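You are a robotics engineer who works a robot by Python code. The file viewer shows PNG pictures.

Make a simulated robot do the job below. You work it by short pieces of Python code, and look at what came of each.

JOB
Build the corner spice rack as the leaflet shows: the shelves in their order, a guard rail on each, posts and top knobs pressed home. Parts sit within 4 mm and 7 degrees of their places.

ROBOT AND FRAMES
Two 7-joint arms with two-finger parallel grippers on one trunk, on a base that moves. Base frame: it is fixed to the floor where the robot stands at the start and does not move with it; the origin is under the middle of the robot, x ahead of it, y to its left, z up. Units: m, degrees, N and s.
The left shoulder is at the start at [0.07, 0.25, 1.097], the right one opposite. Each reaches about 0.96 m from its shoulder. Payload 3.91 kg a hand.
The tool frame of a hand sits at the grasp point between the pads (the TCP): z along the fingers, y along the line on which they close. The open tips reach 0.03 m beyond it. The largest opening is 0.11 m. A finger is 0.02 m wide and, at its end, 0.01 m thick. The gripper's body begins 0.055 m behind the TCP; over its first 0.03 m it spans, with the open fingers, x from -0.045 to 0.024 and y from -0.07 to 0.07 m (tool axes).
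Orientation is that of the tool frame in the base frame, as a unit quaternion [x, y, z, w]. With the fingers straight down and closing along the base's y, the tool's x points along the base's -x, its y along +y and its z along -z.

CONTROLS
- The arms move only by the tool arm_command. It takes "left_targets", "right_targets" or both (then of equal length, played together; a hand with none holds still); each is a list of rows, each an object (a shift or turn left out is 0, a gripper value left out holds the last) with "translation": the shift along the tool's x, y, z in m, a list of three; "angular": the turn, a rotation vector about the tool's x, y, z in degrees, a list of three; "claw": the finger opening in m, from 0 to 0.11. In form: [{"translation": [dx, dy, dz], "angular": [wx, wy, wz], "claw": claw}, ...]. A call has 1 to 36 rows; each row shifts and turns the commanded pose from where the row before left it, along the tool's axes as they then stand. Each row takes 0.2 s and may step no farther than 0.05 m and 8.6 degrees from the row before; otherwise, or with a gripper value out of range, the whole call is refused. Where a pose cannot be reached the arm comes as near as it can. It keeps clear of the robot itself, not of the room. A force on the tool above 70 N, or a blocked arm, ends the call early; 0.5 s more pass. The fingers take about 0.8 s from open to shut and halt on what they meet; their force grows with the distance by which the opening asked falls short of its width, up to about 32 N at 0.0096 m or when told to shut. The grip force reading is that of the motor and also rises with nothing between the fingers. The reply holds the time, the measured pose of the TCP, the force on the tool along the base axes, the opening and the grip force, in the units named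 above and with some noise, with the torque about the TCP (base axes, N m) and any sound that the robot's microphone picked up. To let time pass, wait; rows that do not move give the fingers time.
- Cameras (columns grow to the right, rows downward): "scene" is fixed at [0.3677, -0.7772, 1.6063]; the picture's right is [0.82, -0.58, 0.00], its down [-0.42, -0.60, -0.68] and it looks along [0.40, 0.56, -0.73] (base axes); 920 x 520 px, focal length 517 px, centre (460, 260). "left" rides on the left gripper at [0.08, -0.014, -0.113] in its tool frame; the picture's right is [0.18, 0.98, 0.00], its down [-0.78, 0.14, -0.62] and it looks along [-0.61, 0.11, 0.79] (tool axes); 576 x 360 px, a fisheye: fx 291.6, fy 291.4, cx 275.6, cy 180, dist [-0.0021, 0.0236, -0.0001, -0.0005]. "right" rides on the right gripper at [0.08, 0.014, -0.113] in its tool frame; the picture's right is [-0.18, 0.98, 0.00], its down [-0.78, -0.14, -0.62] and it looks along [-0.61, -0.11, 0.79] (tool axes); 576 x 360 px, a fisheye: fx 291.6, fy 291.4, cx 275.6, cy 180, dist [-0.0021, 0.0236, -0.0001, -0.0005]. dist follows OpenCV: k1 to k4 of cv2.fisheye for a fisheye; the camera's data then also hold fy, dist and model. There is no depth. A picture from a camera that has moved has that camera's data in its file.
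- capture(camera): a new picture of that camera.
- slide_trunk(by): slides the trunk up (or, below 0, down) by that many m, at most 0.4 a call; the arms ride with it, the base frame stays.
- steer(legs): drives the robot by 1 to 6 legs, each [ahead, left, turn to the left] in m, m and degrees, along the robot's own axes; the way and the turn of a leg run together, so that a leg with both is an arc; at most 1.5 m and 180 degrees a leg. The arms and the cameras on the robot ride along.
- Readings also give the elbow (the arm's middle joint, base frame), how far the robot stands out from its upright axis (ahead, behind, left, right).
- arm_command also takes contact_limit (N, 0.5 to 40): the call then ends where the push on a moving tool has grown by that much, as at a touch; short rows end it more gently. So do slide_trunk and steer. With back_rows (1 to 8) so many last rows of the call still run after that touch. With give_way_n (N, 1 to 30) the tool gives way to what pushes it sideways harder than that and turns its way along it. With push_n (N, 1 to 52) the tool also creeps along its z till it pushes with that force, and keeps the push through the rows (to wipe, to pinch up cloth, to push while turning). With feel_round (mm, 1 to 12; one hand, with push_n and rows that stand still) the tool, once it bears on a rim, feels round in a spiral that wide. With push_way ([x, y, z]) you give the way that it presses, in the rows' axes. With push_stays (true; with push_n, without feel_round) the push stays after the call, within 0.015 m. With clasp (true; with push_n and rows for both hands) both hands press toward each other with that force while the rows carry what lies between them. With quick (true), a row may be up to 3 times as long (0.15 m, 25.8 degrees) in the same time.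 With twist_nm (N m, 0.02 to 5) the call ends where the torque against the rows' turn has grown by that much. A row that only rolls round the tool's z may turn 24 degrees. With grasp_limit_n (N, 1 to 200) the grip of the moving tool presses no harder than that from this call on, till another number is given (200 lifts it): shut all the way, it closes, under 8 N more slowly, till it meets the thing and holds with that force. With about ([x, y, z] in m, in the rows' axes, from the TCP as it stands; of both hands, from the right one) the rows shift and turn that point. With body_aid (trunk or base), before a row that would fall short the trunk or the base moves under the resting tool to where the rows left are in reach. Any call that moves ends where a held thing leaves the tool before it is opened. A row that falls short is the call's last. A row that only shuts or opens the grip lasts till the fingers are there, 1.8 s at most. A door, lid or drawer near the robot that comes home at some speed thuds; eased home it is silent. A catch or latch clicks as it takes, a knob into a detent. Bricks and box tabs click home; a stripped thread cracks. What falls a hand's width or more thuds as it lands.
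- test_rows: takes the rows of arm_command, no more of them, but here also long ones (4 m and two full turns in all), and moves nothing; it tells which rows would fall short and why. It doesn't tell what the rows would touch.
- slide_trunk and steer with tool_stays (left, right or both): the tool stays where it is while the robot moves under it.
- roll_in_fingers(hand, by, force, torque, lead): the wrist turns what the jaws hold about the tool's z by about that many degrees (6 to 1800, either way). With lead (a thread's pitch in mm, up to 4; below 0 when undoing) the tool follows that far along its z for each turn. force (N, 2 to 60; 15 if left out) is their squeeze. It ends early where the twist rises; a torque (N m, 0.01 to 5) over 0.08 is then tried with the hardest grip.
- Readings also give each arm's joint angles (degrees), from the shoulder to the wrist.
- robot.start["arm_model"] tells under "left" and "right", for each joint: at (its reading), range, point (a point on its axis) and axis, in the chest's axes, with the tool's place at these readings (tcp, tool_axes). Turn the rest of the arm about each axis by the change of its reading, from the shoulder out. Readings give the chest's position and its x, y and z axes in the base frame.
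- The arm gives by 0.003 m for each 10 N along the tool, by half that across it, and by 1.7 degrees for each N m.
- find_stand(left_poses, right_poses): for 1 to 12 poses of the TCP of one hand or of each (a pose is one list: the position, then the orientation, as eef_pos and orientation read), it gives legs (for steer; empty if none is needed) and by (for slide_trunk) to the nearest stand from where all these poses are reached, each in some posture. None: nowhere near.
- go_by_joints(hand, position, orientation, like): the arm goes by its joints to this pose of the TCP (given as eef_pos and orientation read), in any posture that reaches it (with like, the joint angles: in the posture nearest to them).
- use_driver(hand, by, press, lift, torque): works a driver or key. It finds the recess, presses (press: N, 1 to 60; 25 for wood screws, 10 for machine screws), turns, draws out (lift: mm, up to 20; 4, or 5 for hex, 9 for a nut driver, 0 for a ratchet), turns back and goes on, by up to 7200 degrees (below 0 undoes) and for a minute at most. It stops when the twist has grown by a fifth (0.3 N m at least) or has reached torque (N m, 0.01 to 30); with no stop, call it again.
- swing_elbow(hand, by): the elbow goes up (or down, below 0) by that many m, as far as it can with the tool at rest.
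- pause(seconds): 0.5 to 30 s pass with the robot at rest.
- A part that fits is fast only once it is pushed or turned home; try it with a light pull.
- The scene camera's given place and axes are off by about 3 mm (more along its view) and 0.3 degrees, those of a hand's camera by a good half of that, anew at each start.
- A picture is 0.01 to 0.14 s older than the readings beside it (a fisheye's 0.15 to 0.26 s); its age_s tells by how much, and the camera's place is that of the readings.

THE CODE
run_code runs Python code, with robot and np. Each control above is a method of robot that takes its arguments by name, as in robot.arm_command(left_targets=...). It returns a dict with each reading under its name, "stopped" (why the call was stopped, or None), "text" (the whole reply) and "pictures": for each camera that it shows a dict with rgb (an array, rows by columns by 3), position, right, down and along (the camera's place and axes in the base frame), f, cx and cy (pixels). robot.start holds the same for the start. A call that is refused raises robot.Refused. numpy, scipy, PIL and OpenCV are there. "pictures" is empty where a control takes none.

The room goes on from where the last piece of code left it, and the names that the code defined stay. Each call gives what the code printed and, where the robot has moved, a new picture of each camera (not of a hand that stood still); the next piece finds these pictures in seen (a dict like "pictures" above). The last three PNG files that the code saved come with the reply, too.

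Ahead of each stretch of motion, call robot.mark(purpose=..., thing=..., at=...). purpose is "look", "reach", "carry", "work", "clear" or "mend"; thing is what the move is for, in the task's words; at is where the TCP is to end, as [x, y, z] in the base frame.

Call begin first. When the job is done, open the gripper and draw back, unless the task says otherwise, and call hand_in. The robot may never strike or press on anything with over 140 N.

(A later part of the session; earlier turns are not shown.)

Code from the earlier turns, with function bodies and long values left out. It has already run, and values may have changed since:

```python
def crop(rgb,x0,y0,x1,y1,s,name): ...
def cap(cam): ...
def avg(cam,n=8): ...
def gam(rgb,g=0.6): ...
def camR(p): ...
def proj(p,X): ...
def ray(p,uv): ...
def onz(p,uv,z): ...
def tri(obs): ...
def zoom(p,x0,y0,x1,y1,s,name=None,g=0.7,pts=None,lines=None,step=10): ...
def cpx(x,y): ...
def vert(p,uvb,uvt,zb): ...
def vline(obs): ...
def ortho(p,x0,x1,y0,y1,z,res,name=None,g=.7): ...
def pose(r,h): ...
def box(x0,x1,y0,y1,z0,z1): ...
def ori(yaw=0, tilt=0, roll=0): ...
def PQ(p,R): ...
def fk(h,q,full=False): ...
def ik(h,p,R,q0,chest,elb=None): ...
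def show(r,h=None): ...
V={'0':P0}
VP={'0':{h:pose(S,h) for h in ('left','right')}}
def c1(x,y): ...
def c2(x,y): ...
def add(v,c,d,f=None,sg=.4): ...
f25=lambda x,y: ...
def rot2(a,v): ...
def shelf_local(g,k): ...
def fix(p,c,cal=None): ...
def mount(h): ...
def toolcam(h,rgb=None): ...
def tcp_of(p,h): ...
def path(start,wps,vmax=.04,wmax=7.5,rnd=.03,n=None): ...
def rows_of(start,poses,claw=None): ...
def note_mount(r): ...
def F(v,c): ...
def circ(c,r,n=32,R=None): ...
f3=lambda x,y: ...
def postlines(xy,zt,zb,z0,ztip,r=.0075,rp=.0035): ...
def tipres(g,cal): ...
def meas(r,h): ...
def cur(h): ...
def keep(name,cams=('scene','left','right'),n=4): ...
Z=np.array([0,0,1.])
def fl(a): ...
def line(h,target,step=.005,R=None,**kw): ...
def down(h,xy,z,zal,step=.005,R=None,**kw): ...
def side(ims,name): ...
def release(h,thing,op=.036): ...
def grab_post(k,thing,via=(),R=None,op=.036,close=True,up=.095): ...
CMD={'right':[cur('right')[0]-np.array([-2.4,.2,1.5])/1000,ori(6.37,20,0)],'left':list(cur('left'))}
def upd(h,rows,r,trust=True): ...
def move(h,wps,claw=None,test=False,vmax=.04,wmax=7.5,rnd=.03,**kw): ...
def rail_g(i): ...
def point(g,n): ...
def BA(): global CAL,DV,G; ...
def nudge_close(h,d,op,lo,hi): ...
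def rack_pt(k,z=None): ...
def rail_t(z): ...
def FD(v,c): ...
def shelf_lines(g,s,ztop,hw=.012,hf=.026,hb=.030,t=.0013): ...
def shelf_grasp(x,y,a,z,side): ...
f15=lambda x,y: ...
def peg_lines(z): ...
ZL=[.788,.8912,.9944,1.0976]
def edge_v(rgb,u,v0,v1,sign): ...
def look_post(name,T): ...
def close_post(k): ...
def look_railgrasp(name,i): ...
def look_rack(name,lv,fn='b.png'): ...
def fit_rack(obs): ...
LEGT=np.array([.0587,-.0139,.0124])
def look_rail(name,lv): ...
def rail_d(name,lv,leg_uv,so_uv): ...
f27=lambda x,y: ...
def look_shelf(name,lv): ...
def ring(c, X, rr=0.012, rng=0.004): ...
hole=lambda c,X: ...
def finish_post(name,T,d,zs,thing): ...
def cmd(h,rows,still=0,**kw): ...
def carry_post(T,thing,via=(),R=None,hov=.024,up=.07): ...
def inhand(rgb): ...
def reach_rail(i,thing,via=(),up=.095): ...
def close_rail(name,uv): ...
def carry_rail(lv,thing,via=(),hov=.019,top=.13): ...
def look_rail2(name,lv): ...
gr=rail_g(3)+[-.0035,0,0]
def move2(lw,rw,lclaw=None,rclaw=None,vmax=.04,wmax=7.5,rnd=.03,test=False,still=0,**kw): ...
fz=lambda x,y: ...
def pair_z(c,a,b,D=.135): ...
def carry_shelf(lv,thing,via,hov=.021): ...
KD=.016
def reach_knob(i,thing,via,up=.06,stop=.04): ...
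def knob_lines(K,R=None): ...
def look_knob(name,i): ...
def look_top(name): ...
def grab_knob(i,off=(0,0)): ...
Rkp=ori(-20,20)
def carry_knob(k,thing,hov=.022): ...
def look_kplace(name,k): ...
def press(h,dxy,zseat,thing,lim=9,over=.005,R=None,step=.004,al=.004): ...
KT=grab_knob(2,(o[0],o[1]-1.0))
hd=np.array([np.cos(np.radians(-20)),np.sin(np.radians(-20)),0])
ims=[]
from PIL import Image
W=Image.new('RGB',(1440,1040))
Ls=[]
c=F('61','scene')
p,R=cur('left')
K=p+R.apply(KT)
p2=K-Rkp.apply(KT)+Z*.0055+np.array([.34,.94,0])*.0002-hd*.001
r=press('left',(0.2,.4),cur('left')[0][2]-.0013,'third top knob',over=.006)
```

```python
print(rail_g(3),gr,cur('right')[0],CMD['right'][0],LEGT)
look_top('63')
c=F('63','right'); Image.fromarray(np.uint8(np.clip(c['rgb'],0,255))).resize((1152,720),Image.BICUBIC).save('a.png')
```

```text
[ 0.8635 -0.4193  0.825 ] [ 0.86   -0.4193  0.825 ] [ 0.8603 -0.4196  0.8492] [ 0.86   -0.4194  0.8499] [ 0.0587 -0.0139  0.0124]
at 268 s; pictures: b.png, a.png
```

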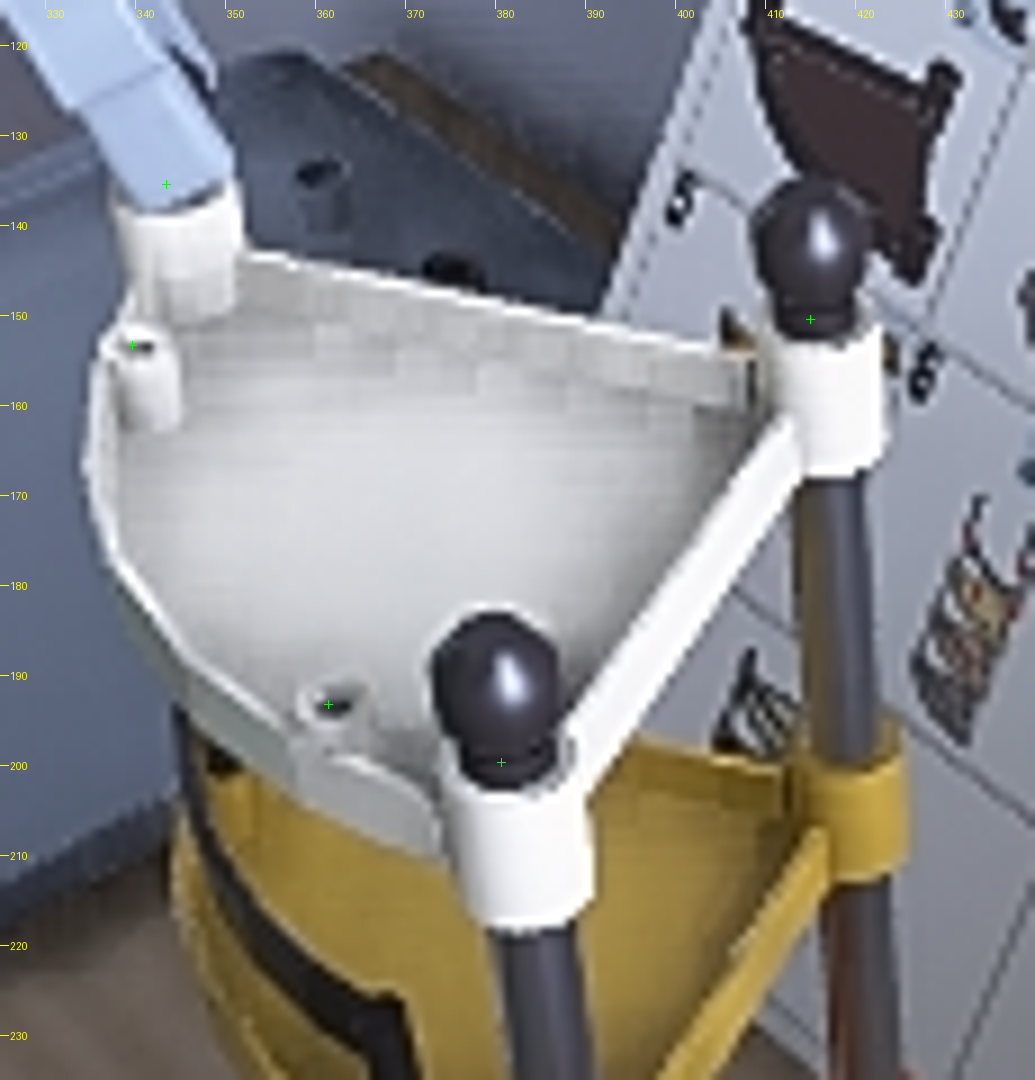

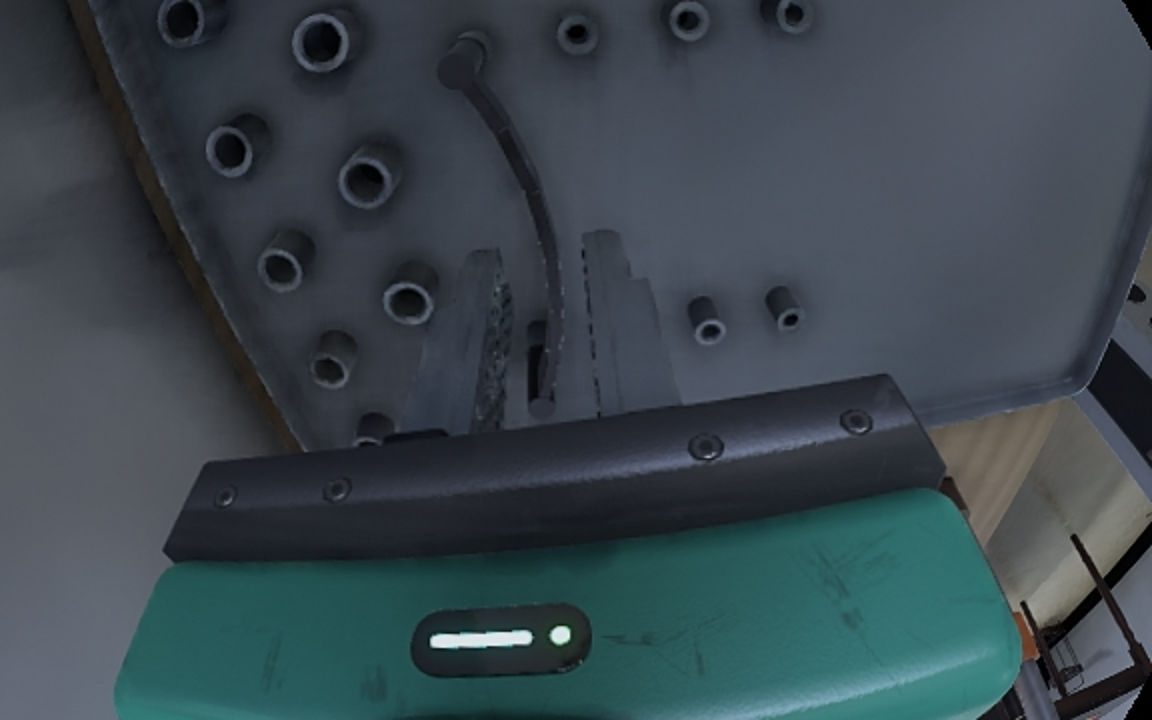

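```python
c=F('63','right'); p,R=cur('right')
A=np.ravel(onz(c,(228,34.2),G['gz'])); B=np.ravel(onz(c,(270.7,203.2),G['gz'])); print(A,B,np.linalg.norm(B-A),np.degrees(np.arctan2(*(B-A)[1::-1])))
print('tcp ideal',A-R.apply(LEGT),'gr',gr)
s=F('63','scene')
print(G['Ax'],G['Ay'],G['Aa'])
for k,uv in (('1',None),('2',None)): print(k,proj(s,rack_pt(k,ZL[3]-.008)),rack_pt(k,ZL[3]-.008))
print(onz(s,(340.2,153.5),ZL[3]-.008),onz(s,(361.9,193.1),ZL[3]-.008))
print(rail_t(ZL[3]+.0356))
for n in sorted(V,key=lambda s:(len(s),s))[-22:]:
    if n in VP: print(n,VP[n]['right'][0],VP[n]['left'][0])
```

```text
[ 0.879  -0.4759  0.812 ] [ 0.8664 -0.3597  0.812 ] 0.11696116632345765 96.18317691474651
tcp ideal [ 0.8588 -0.4191  0.8245] gr [ 0.86   -0.4193  0.825 ]
0.727235064963178 -0.13841348325536548 -9.5
1 [[339.7221 153.3784]] [ 0.6238 -0.0618  1.0893]
2 [[361.5544 193.2503]] [ 0.6045 -0.1771  1.0893]
[ 0.6243 -0.0626  1.0893] [ 0.6051 -0.1771  1.0893]
[ 0.6004 -0.1172  1.1329]
42 [ 0.5999 -0.1185  1.0457] [0.6005 0.2293 1.1497]
43 [ 0.6007 -0.1179  1.0294] [0.6005 0.2293 1.1497]
44 [ 0.8603 -0.4196  0.8492] [0.608  0.271  0.8143]
45 [ 0.8603 -0.4196  0.8492] [0.6063 0.2702 0.7985]
46 [ 0.8603 -0.4196  0.8492] [ 0.6865 -0.1687  1.1245]
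47 [ 0.8603 -0.4196  0.8492] [ 0.6849 -0.1684  1.1171]
48 [ 0.8603 -0.4196  0.8492] [ 0.6828 -0.169   1.1047]
49 [ 0.8603 -0.4196  0.8492] [0.8652 0.2712 0.8519]
50 [ 0.8603 -0.4196  0.8492] [0.8765 0.2729 0.8128]
51 [ 0.8603 -0.4196  0.8492] [ 0.7222 -0.1375  1.1509]
52 [ 0.8603 -0.4196  0.8492] [ 0.7218 -0.1353  1.1467]
53 [ 0.8603 -0.4196  0.8492] [ 0.7204 -0.1362  1.1298]
54 [ 0.8603 -0.4196  0.8492] [0.8543 0.3389 0.85  ]
55 [ 0.8603 -0.4196  0.8492] [ 0.6087 -0.2135  1.1505]
56 [ 0.8603 -0.4196  0.8492] [ 0.6109 -0.2145  1.1281]
57 [ 0.8603 -0.4196  0.8492] [0.8423 0.4056 0.8522]
58 [ 0.8603 -0.4196  0.8492] [ 0.6465 -0.0274  1.1474]
59 [ 0.8603 -0.4196  0.8492] [ 0.6435 -0.0261  1.1435]
60 [ 0.8603 -0.4196  0.8492] [ 0.6443 -0.0263  1.1297]
61 [ 0.8603 -0.4196  0.8492] [ 0.6443 -0.0263  1.1297]
62 [ 0.8603 -0.4196  0.8492] [ 0.6429 -0.0263  1.135 ]
63 [ 0.8603 -0.4196  0.8492] [ 0.6425 -0.0261  1.1334]
at 268 s; pictures: none, as the robot has not moved
```

```python
pl,Rl=CMD['left']; pr,Rr0=CMD['right']
LP=np.array([.61,.19,1.23]); LR=ori(-70,30)
g3=np.array([.8591,-.4192,.825])
lw=[(pl+Z*.06,Rl),(LP,LR)]; rw=[(g3,Rr0)]
t=move2(lw,rw,test=True); assert 'every row is in reach' in t['text']
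q=dict(F('63','left')); tt,Rm=mount('left'); q['position']=LP+LR.apply(tt); q['right'],q['down'],q['along']=(LR*Rm).as_matrix().T
print(proj(q,rack_pt('1',ZL[3]-.008)),proj(q,rack_pt('l',ZL[3])),proj(q,rack_pt('l',ZL[3]+.028)))
for LP_,LR_ in [((.60,.20,1.23),ori(-82,30)),((.58,.19,1.23),ori(-70,30)),((.58,.17,1.22),ori(-60,30))]:
    q['position']=np.array(LP_)+LR_.apply(tt); q['right'],q['down'],q['along']=(LR_*Rm).as_matrix().T
    print(LP_,proj(q,rack_pt('1',ZL[3]-.008)),proj(q,rack_pt('l',ZL[3])),proj(q,rack_pt('l',ZL[3]+.028)))
```

```text
11 every row is in reach
[[207.7765 139.1111]] [[231.1897 139.6103]] [[227.8329 158.1194]]
(0.6, 0.2, 1.23) [[248.2138 151.7583]] [[269.8846 150.4595]] [[267.8435 168.5944]]
(0.58, 0.19, 1.23) [[227.0359 145.2084]] [[251.248  146.2005]] [[248.608  164.4587]]
(0.58, 0.17, 1.22) [[202.2152 138.2569]] [[229.0671 141.4841]] [[225.519  160.8446]]
at 268 s; pictures: scene
```

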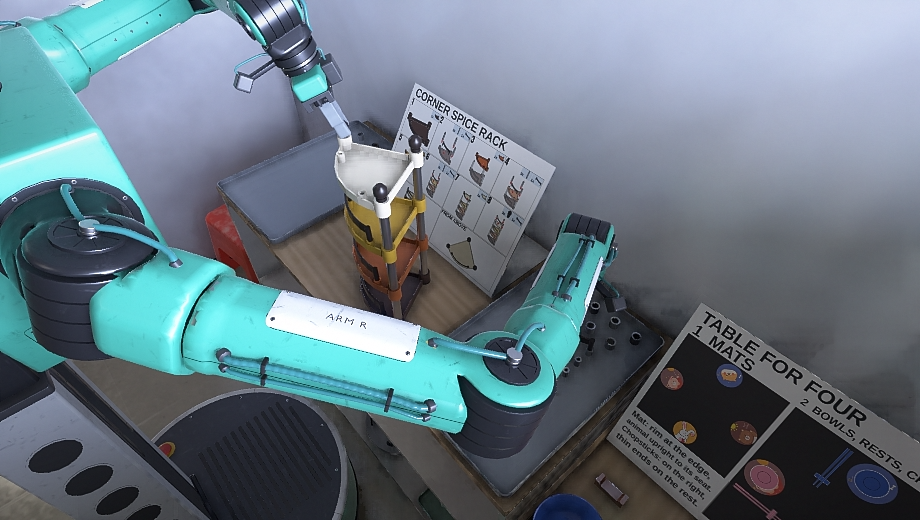

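```python
r=release('left','third top knob',.042)
pl,Rl=CMD['left']
LP=np.array([.59,.20,1.23]); LR=ori(-78,30)
robot.mark(purpose='reach',thing='guard rail for the white shelf',at=fl(g3))
r=move2([(pl+Z*.06,Rl),(LP,LR)],[(g3,Rr0)],lclaw=lambda i,n:.08 if i>1 else None,still=3)
look_railgrasp('64',3)
look_top('64')
```

```text
t 269.2 stopped None chest [0.1712, -0.072, 1.2288]
  left [ 0.6406 -0.0249  1.1335] yaw/tilt/roll [-20.2   20.09  -0.52] F [0.3, 0.3, 0.7] T [0.0, 0.04, 0.03] gap 0.0423 0.1 q [ 94.  24. -80. 120.  80. -91.  70.] elb [0.56 0.37 1.26]
  >> left joints allow a turn about the tool's z of: [240.0, -110.0]
   est left [ 0.6418 -0.0261  1.1337] innov mm [-1.3 -0.   0.6] deg [-0.19 -0.37 -0.04]
   actual-cmd mm [-0.6 -0.1  0.3]
12 every row is in reach
t 273.1 stopped None chest [0.1713, -0.0727, 1.229]
  left [0.5866 0.2014 1.2301] yaw/tilt/roll [-78.09  30.08  -0.09] F [0.2, -0.1, 0.4] T [0.0, -0.01, 0.01] gap 0.0795 0.1 q [ 85.  64. -54. 123. 116. -89. -20.] elb [0.36 0.55 1.22]
  right [ 0.8578 -0.4185  0.825 ] yaw/tilt/roll [96.16  0.07 -0.25] F [-0.5, -0.3, -0.9] T [0.02, -0.02, -0.02] gap 0.0215 0.0 q [ 68.  51. -86.  74.  80. -73. -66.] elb [ 0.54 -0.58  1.13]
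  >> left joints allow a turn about the tool's z of: [160.0, -200.0] | right joints allow a turn about the tool's z of: [240.0, -100.0]
   est left [0.5882 0.2004 1.2299] innov mm [-2.   0.1  0.4] deg [ 0.2  -0.1  -0.02]
   actual-cmd mm [-1.6  0.4 -0.1]
   est right [ 0.8586 -0.4193  0.8248] innov mm [-1.9  0.2  1. ] deg [-0.05 -0.03 -0.05]
   actual-cmd mm [-0.5 -0.1 -0.2]
off [ 4.9458 -0.0404  0.2312]
at 273 s; pictures: scene, right, left, a.png, b.png
```

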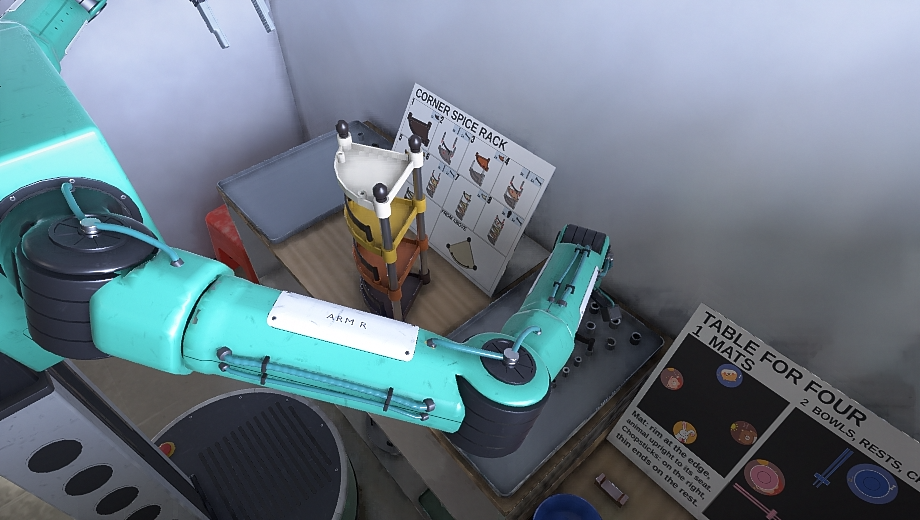

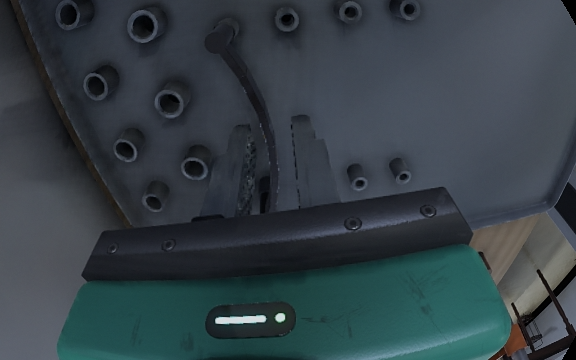

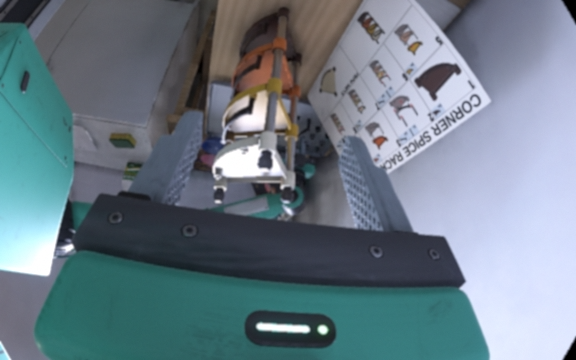

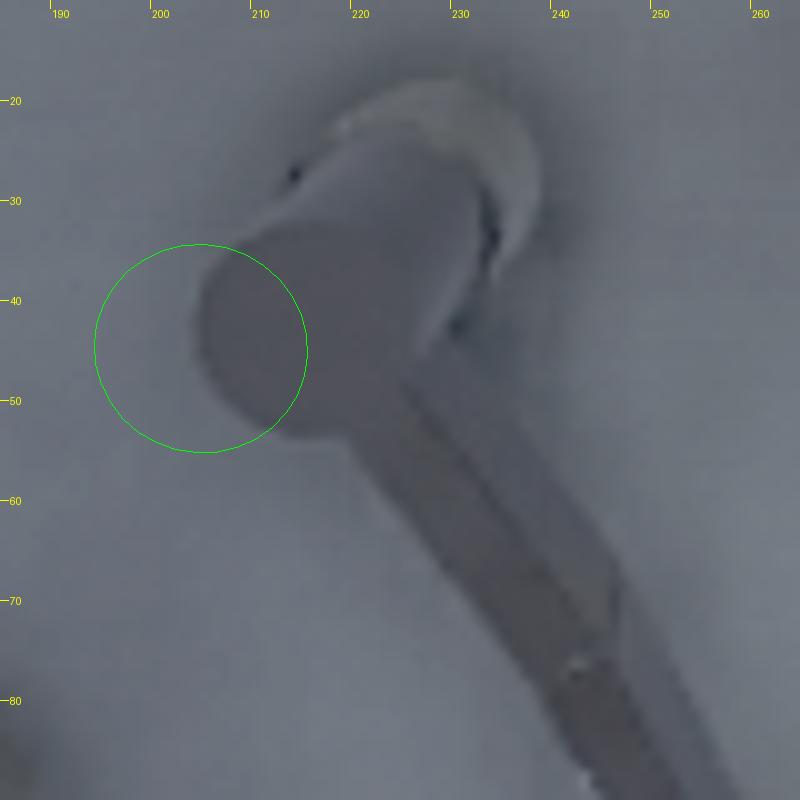

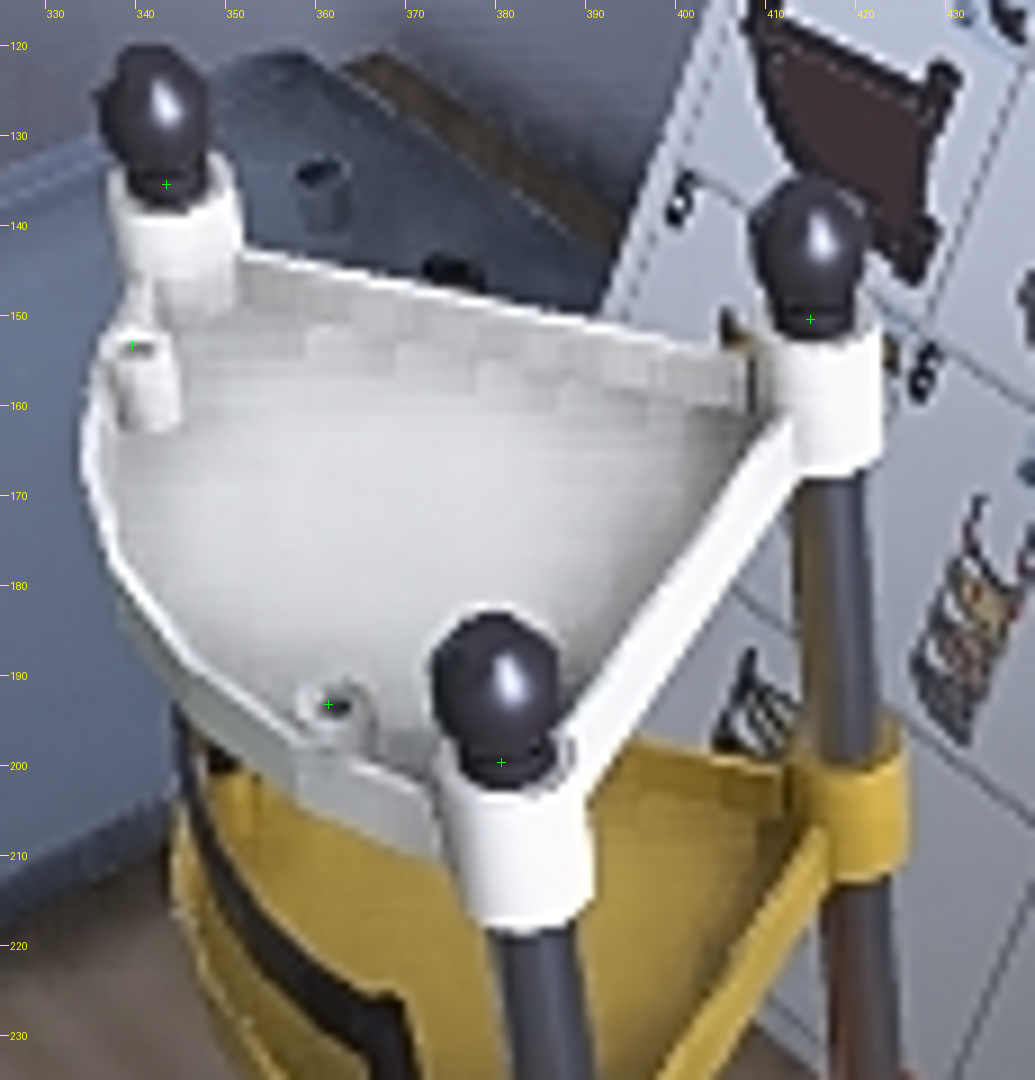

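```python
r=cmd('right',[{'claw':0.0}]); assert .002<r['right_finger_gap']<.006
p,R0=CMD['right']; T=rail_t(ZL[3]+.0356)+[.0004,-.0002,0]; R=ori(90+G['Aa']-.2,0)
wps=[(p+Z*.07,R0),((.71,-.34,1.205),ori(90,0)),(T+Z*.08,R),(T+Z*.019,R)]
t=move('right',wps,test=True); assert 'every row' in t['text']
robot.mark(purpose='carry',thing='guard rail for the white shelf',at=fl(T))
r=move('right',wps,still=3)
look_rail2('65',3)
```

```text
t 273.6 stopped None chest [0.1715, -0.0726, 1.2291]
  right [ 0.8581 -0.4185  0.8254] yaw/tilt/roll [96.    0.07 -0.25] F [3.4, -0.1, 1.0] T [0.04, -0.12, -0.08] gap 0.0034 31.8 q [ 68.  51. -86.  74.  80. -73. -65.] elb [ 0.54 -0.58  1.13]
  >> right joints allow a turn about the tool's z of: [240.0, -100.0]
   est right [ 0.8586 -0.4193  0.8251] innov mm [-0.   0.   0.9] deg [ 0.02 -0.1  -0.13]
   actual-cmd mm [-0.5 -0.1  0.1]
21 every row is in reach
t 279.2 stopped None chest [0.1714, -0.0711, 1.229]
  right [ 0.6006 -0.1182  1.1504] yaw/tilt/roll [80.18 -0.01  0.16] F [-0.3, 0.2, -0.6] T [0.01, 0.04, 0.01] gap 0.0035 31.8 q [103.  35. -85. 123. 106. -94.  16.] elb [ 0.61 -0.49  1.31]
  >> right joints allow a turn about the tool's z of: [160.0, -190.0]
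   est right [ 0.6006 -0.1182  1.1506] innov mm [ 0.9 -0.8 -1.4] deg [-0.05  0.31 -0.09]
   actual-cmd mm [-0.2 -0.7 -1.2]
at 279 s; pictures: scene, right, a.png, b.png
```

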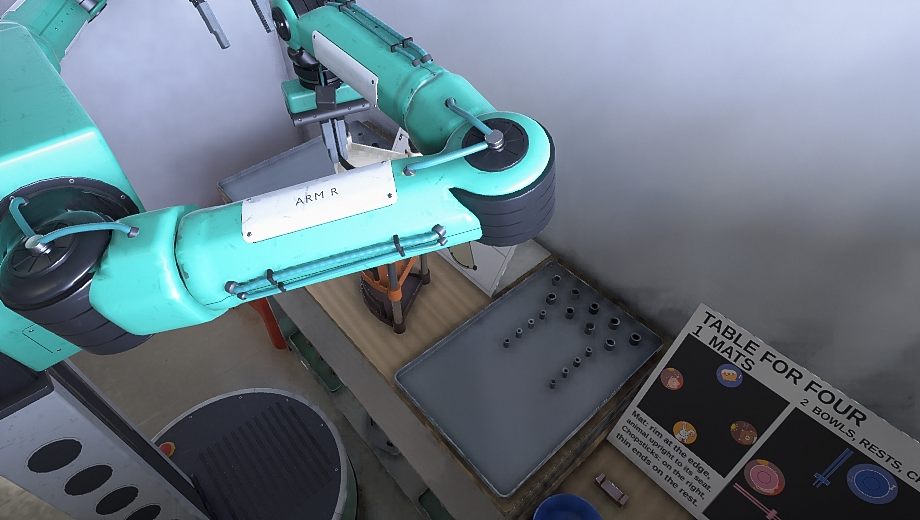

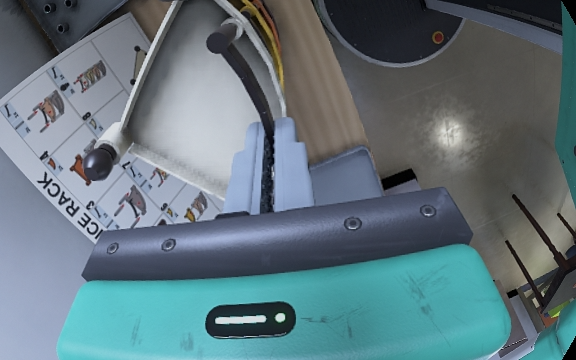

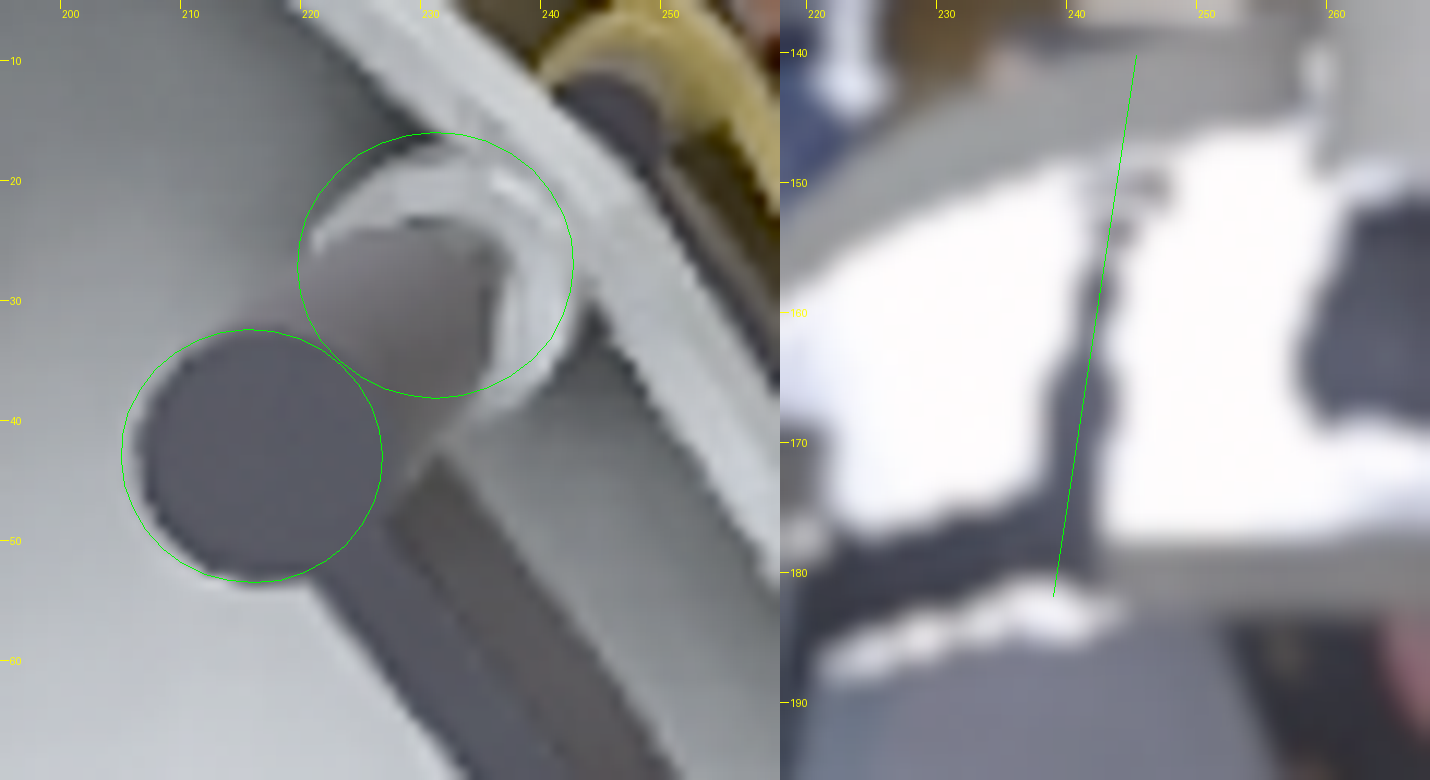

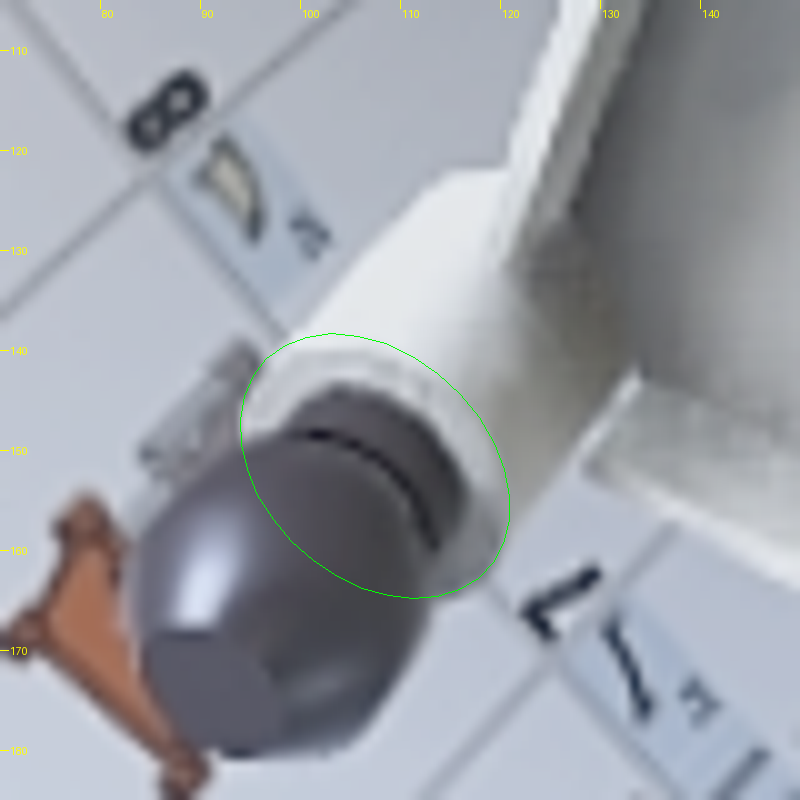

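```python
d=rail_d('65',3,(216.6,43.2),(231.8,29.0)); assert np.linalg.norm(d)<2
p,R=cur('right'); xy=p[:2]+d*.7/1000
r=down('right',xy,ZL[3]+.0332,p[2]-.003,step=.003,contact_limit=5)
print('above seat mm',(cur('right')[0][2]-ZL[3]-.0356)*1000)
look_rail('66',3)
```

```text
[0.4341 1.02  ]
t 281.4 stopped stopped in row 7 (right hand): the force on the tool changed by as much as was asked; the commanded pose now lies on the row's line, as far along as the tool got chest [0.1715, -0.071, 1.2285]
  right [ 0.6006 -0.1171  1.1344] yaw/tilt/roll [80.18  0.07  0.09] F [1.0, 0.7, -0.4] T [0.08, -0.05, 0.01] gap 0.0035 32.3 q [102.  35. -87. 124. 104. -93.  16.] elb [ 0.62 -0.49  1.3 ]
  >> right joints allow a turn about the tool's z of: [160.0, -190.0] | stopped in row 7 (right hand): the force on the tool changed by as much as was asked; the commanded pose now lies on the row's line, as far along as the tool got
   est right [ 0.6003 -0.117   1.1345] innov mm [-0.7  0.5  4. ] deg [0.06 0.   0.05]
   actual-cmd mm [-0.8 -0.2 -0. ]
above seat mm 1.6064382768311223
at 281 s; pictures: scene, right, a.png
```

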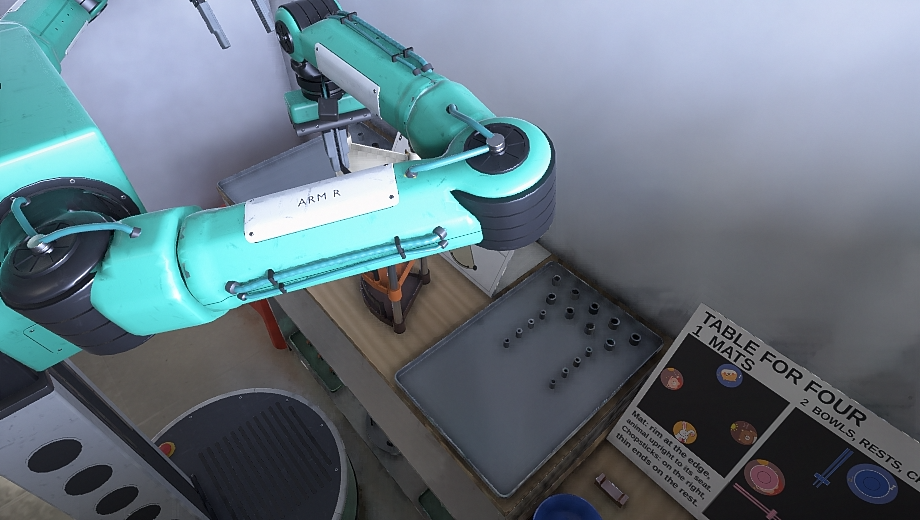

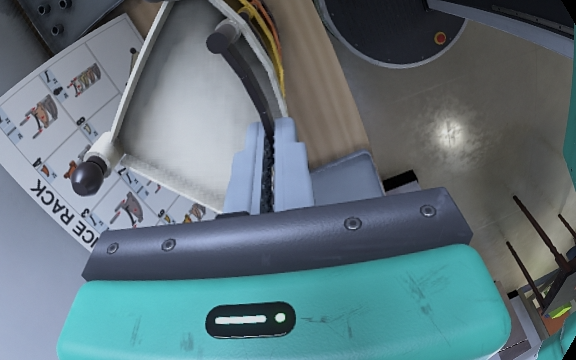

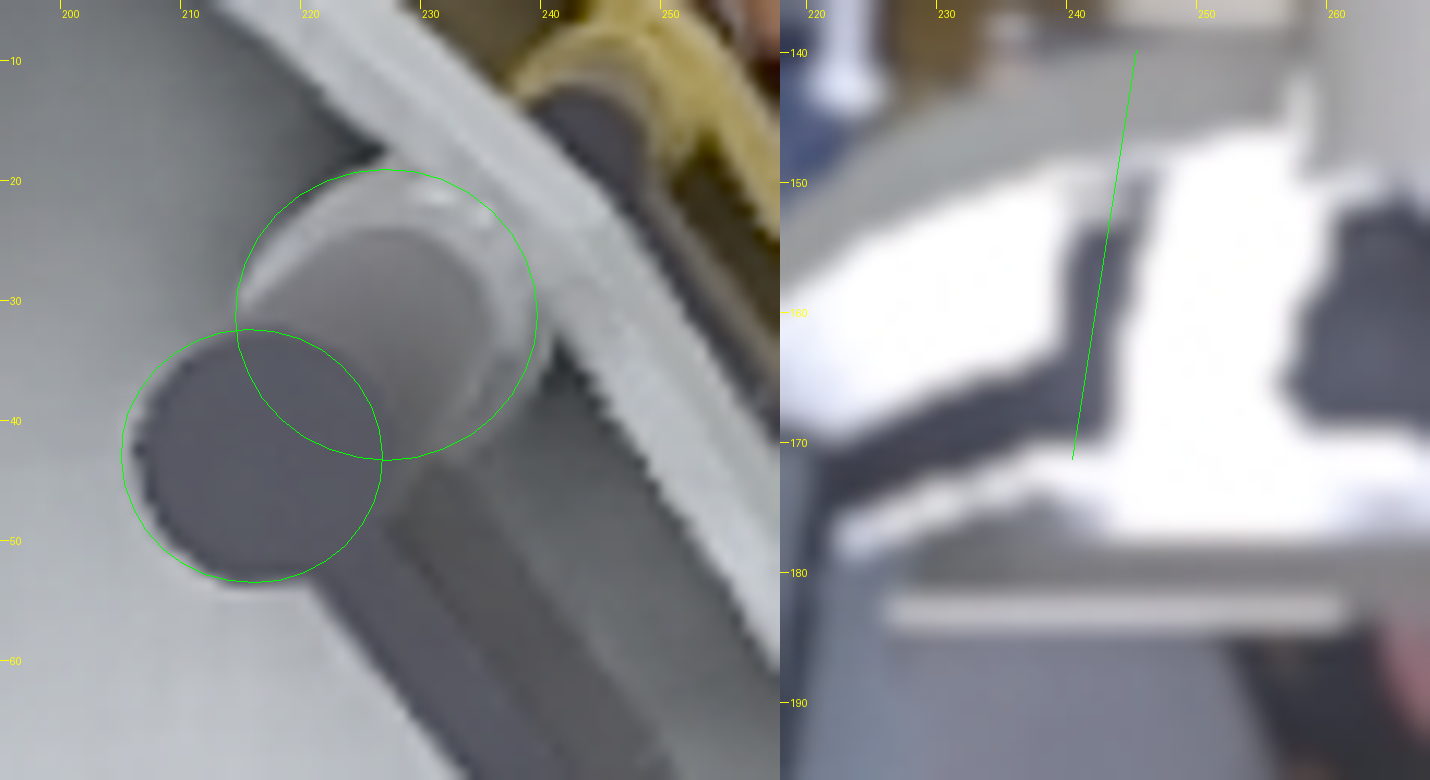

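```python
r=release('right','guard rail for the white shelf',.022)
keep('67')
side([zoom(F(n,'right'),195,5,255,65,8,g=.6) for n in ['43','66','67']],'a.png')
side([zoom(F(n,'left'),215,135,265,190,10) for n in ['66','67']],'b.png')
```

```text
t 281.9 stopped None chest [0.1714, -0.0712, 1.2286]
  right [ 0.6009 -0.117   1.1346] yaw/tilt/roll [80.18  0.06  0.25] F [-0.3, 1.2, 0.9] T [0.0, 0.02, -0.02] gap 0.0217 0.0 q [102.  35. -87. 124. 104. -93.  16.] elb [ 0.62 -0.49  1.3 ]
  >> right joints allow a turn about the tool's z of: [160.0, -190.0]
   est right [ 0.6005 -0.117   1.1346] innov mm [0.4 0.1 0.2] deg [-0.01  0.1   0.01]
   actual-cmd mm [-0.6 -0.2  0.1]
at 282 s; pictures: scene, right, a.png, b.png
```

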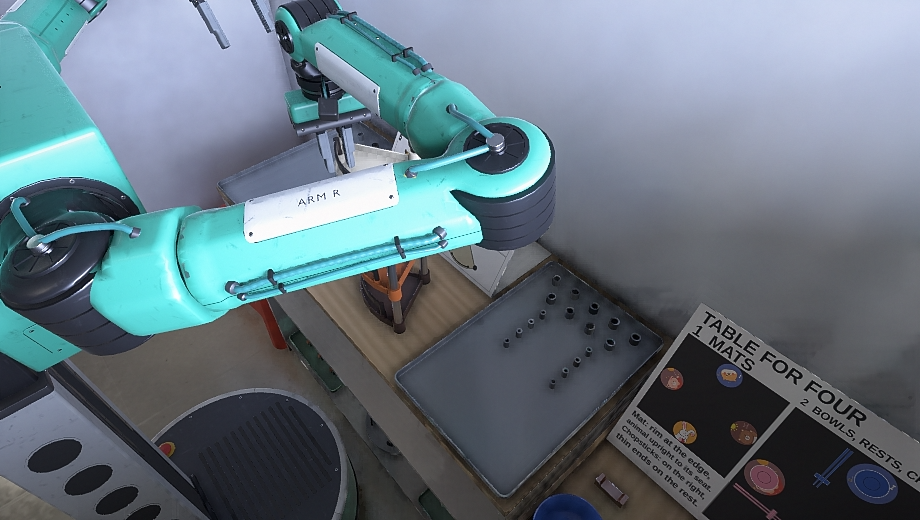

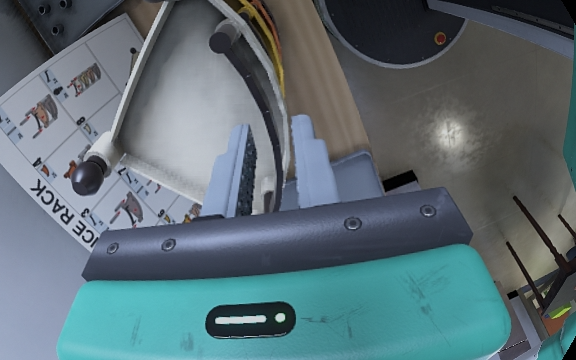

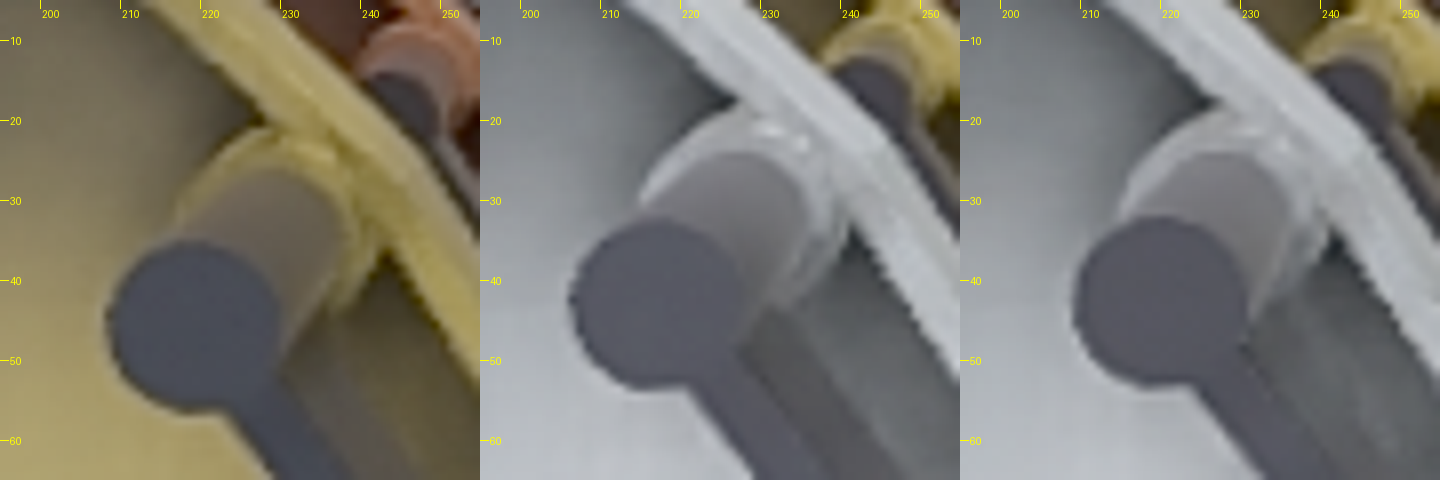

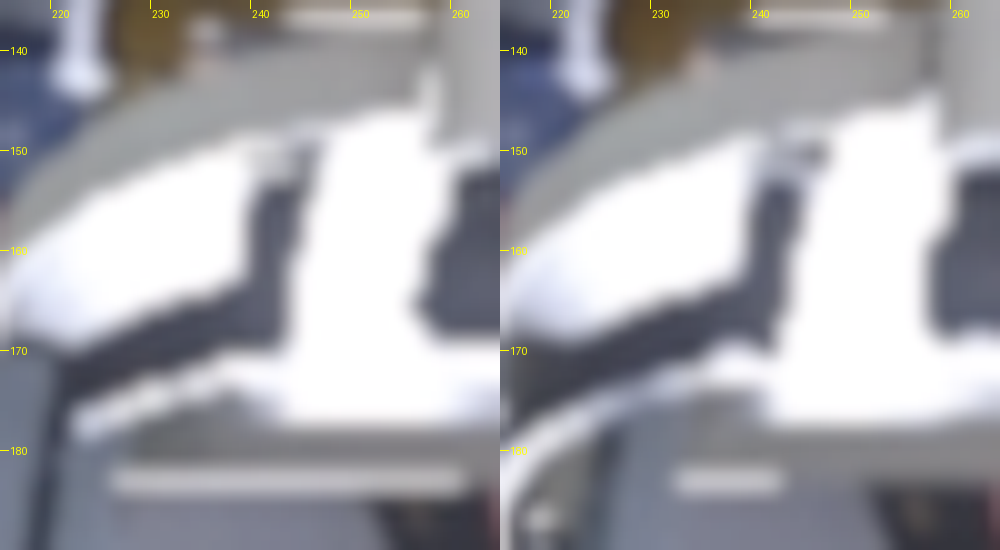

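```python
p,R0=CMD['right']; E=np.array([.68,-.38,1.17])
wps=[(p+Z*.07,R0),(E,ori(97,15))]
t=move('right',wps,test=True); assert 'every row' in t['text']
robot.mark(purpose='clear',thing='guard rail for the white shelf',at=fl(E))
r=move('right',wps,claw=lambda i,n:.08 if i>1 else None,still=2)
keep('68')
zoom(F('68','scene'),320,110,450,345,5,'a.png',g=.75)
c=F('68','right'); uv=proj(c,np.array([rack_pt(k,z) for k in 'lcr' for z in (.76,1.13)])); print(uv)
zoom(c,max(0,uv[:,0].min()-30),max(0,uv[:,1].min()-15),uv[:,0].max()+40,uv[:,1].max()+20,6,'b.png',g=.7)
zoom(F('68','left'),200,0,320,210,5,'c.png',g=.8)
```

```text
11 every row is in reach
t 285.2 stopped None chest [0.1691, -0.0704, 1.2289]
  right [ 0.6783 -0.3797  1.1704] yaw/tilt/roll [97.08 14.97 -0.28] F [-0.8, 0.2, 0.2] T [-0.01, 0.03, 0.01] gap 0.0802 0.0 q [ 96.  74. -77. 114. 111. -96. -47.] elb [ 0.43 -0.68  1.25]
  >> right joints allow a turn about the tool's z of: [220.0, -120.0]
   est right [ 0.6791 -0.3798  1.1702] innov mm [-0.1  0.7  0.7] deg [-0.12 -0.36  0.07]
   actual-cmd mm [-0.8  0.2  0.2]
[[287.8143 125.8349]
 [303.5217 286.1207]
 [248.6818  89.6606]
 [244.5965 265.7512]
 [302.0718  53.0915]
 [340.0244 232.4771]]
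at 285 s; pictures: scene, right, a.png, b.png, c.png
```

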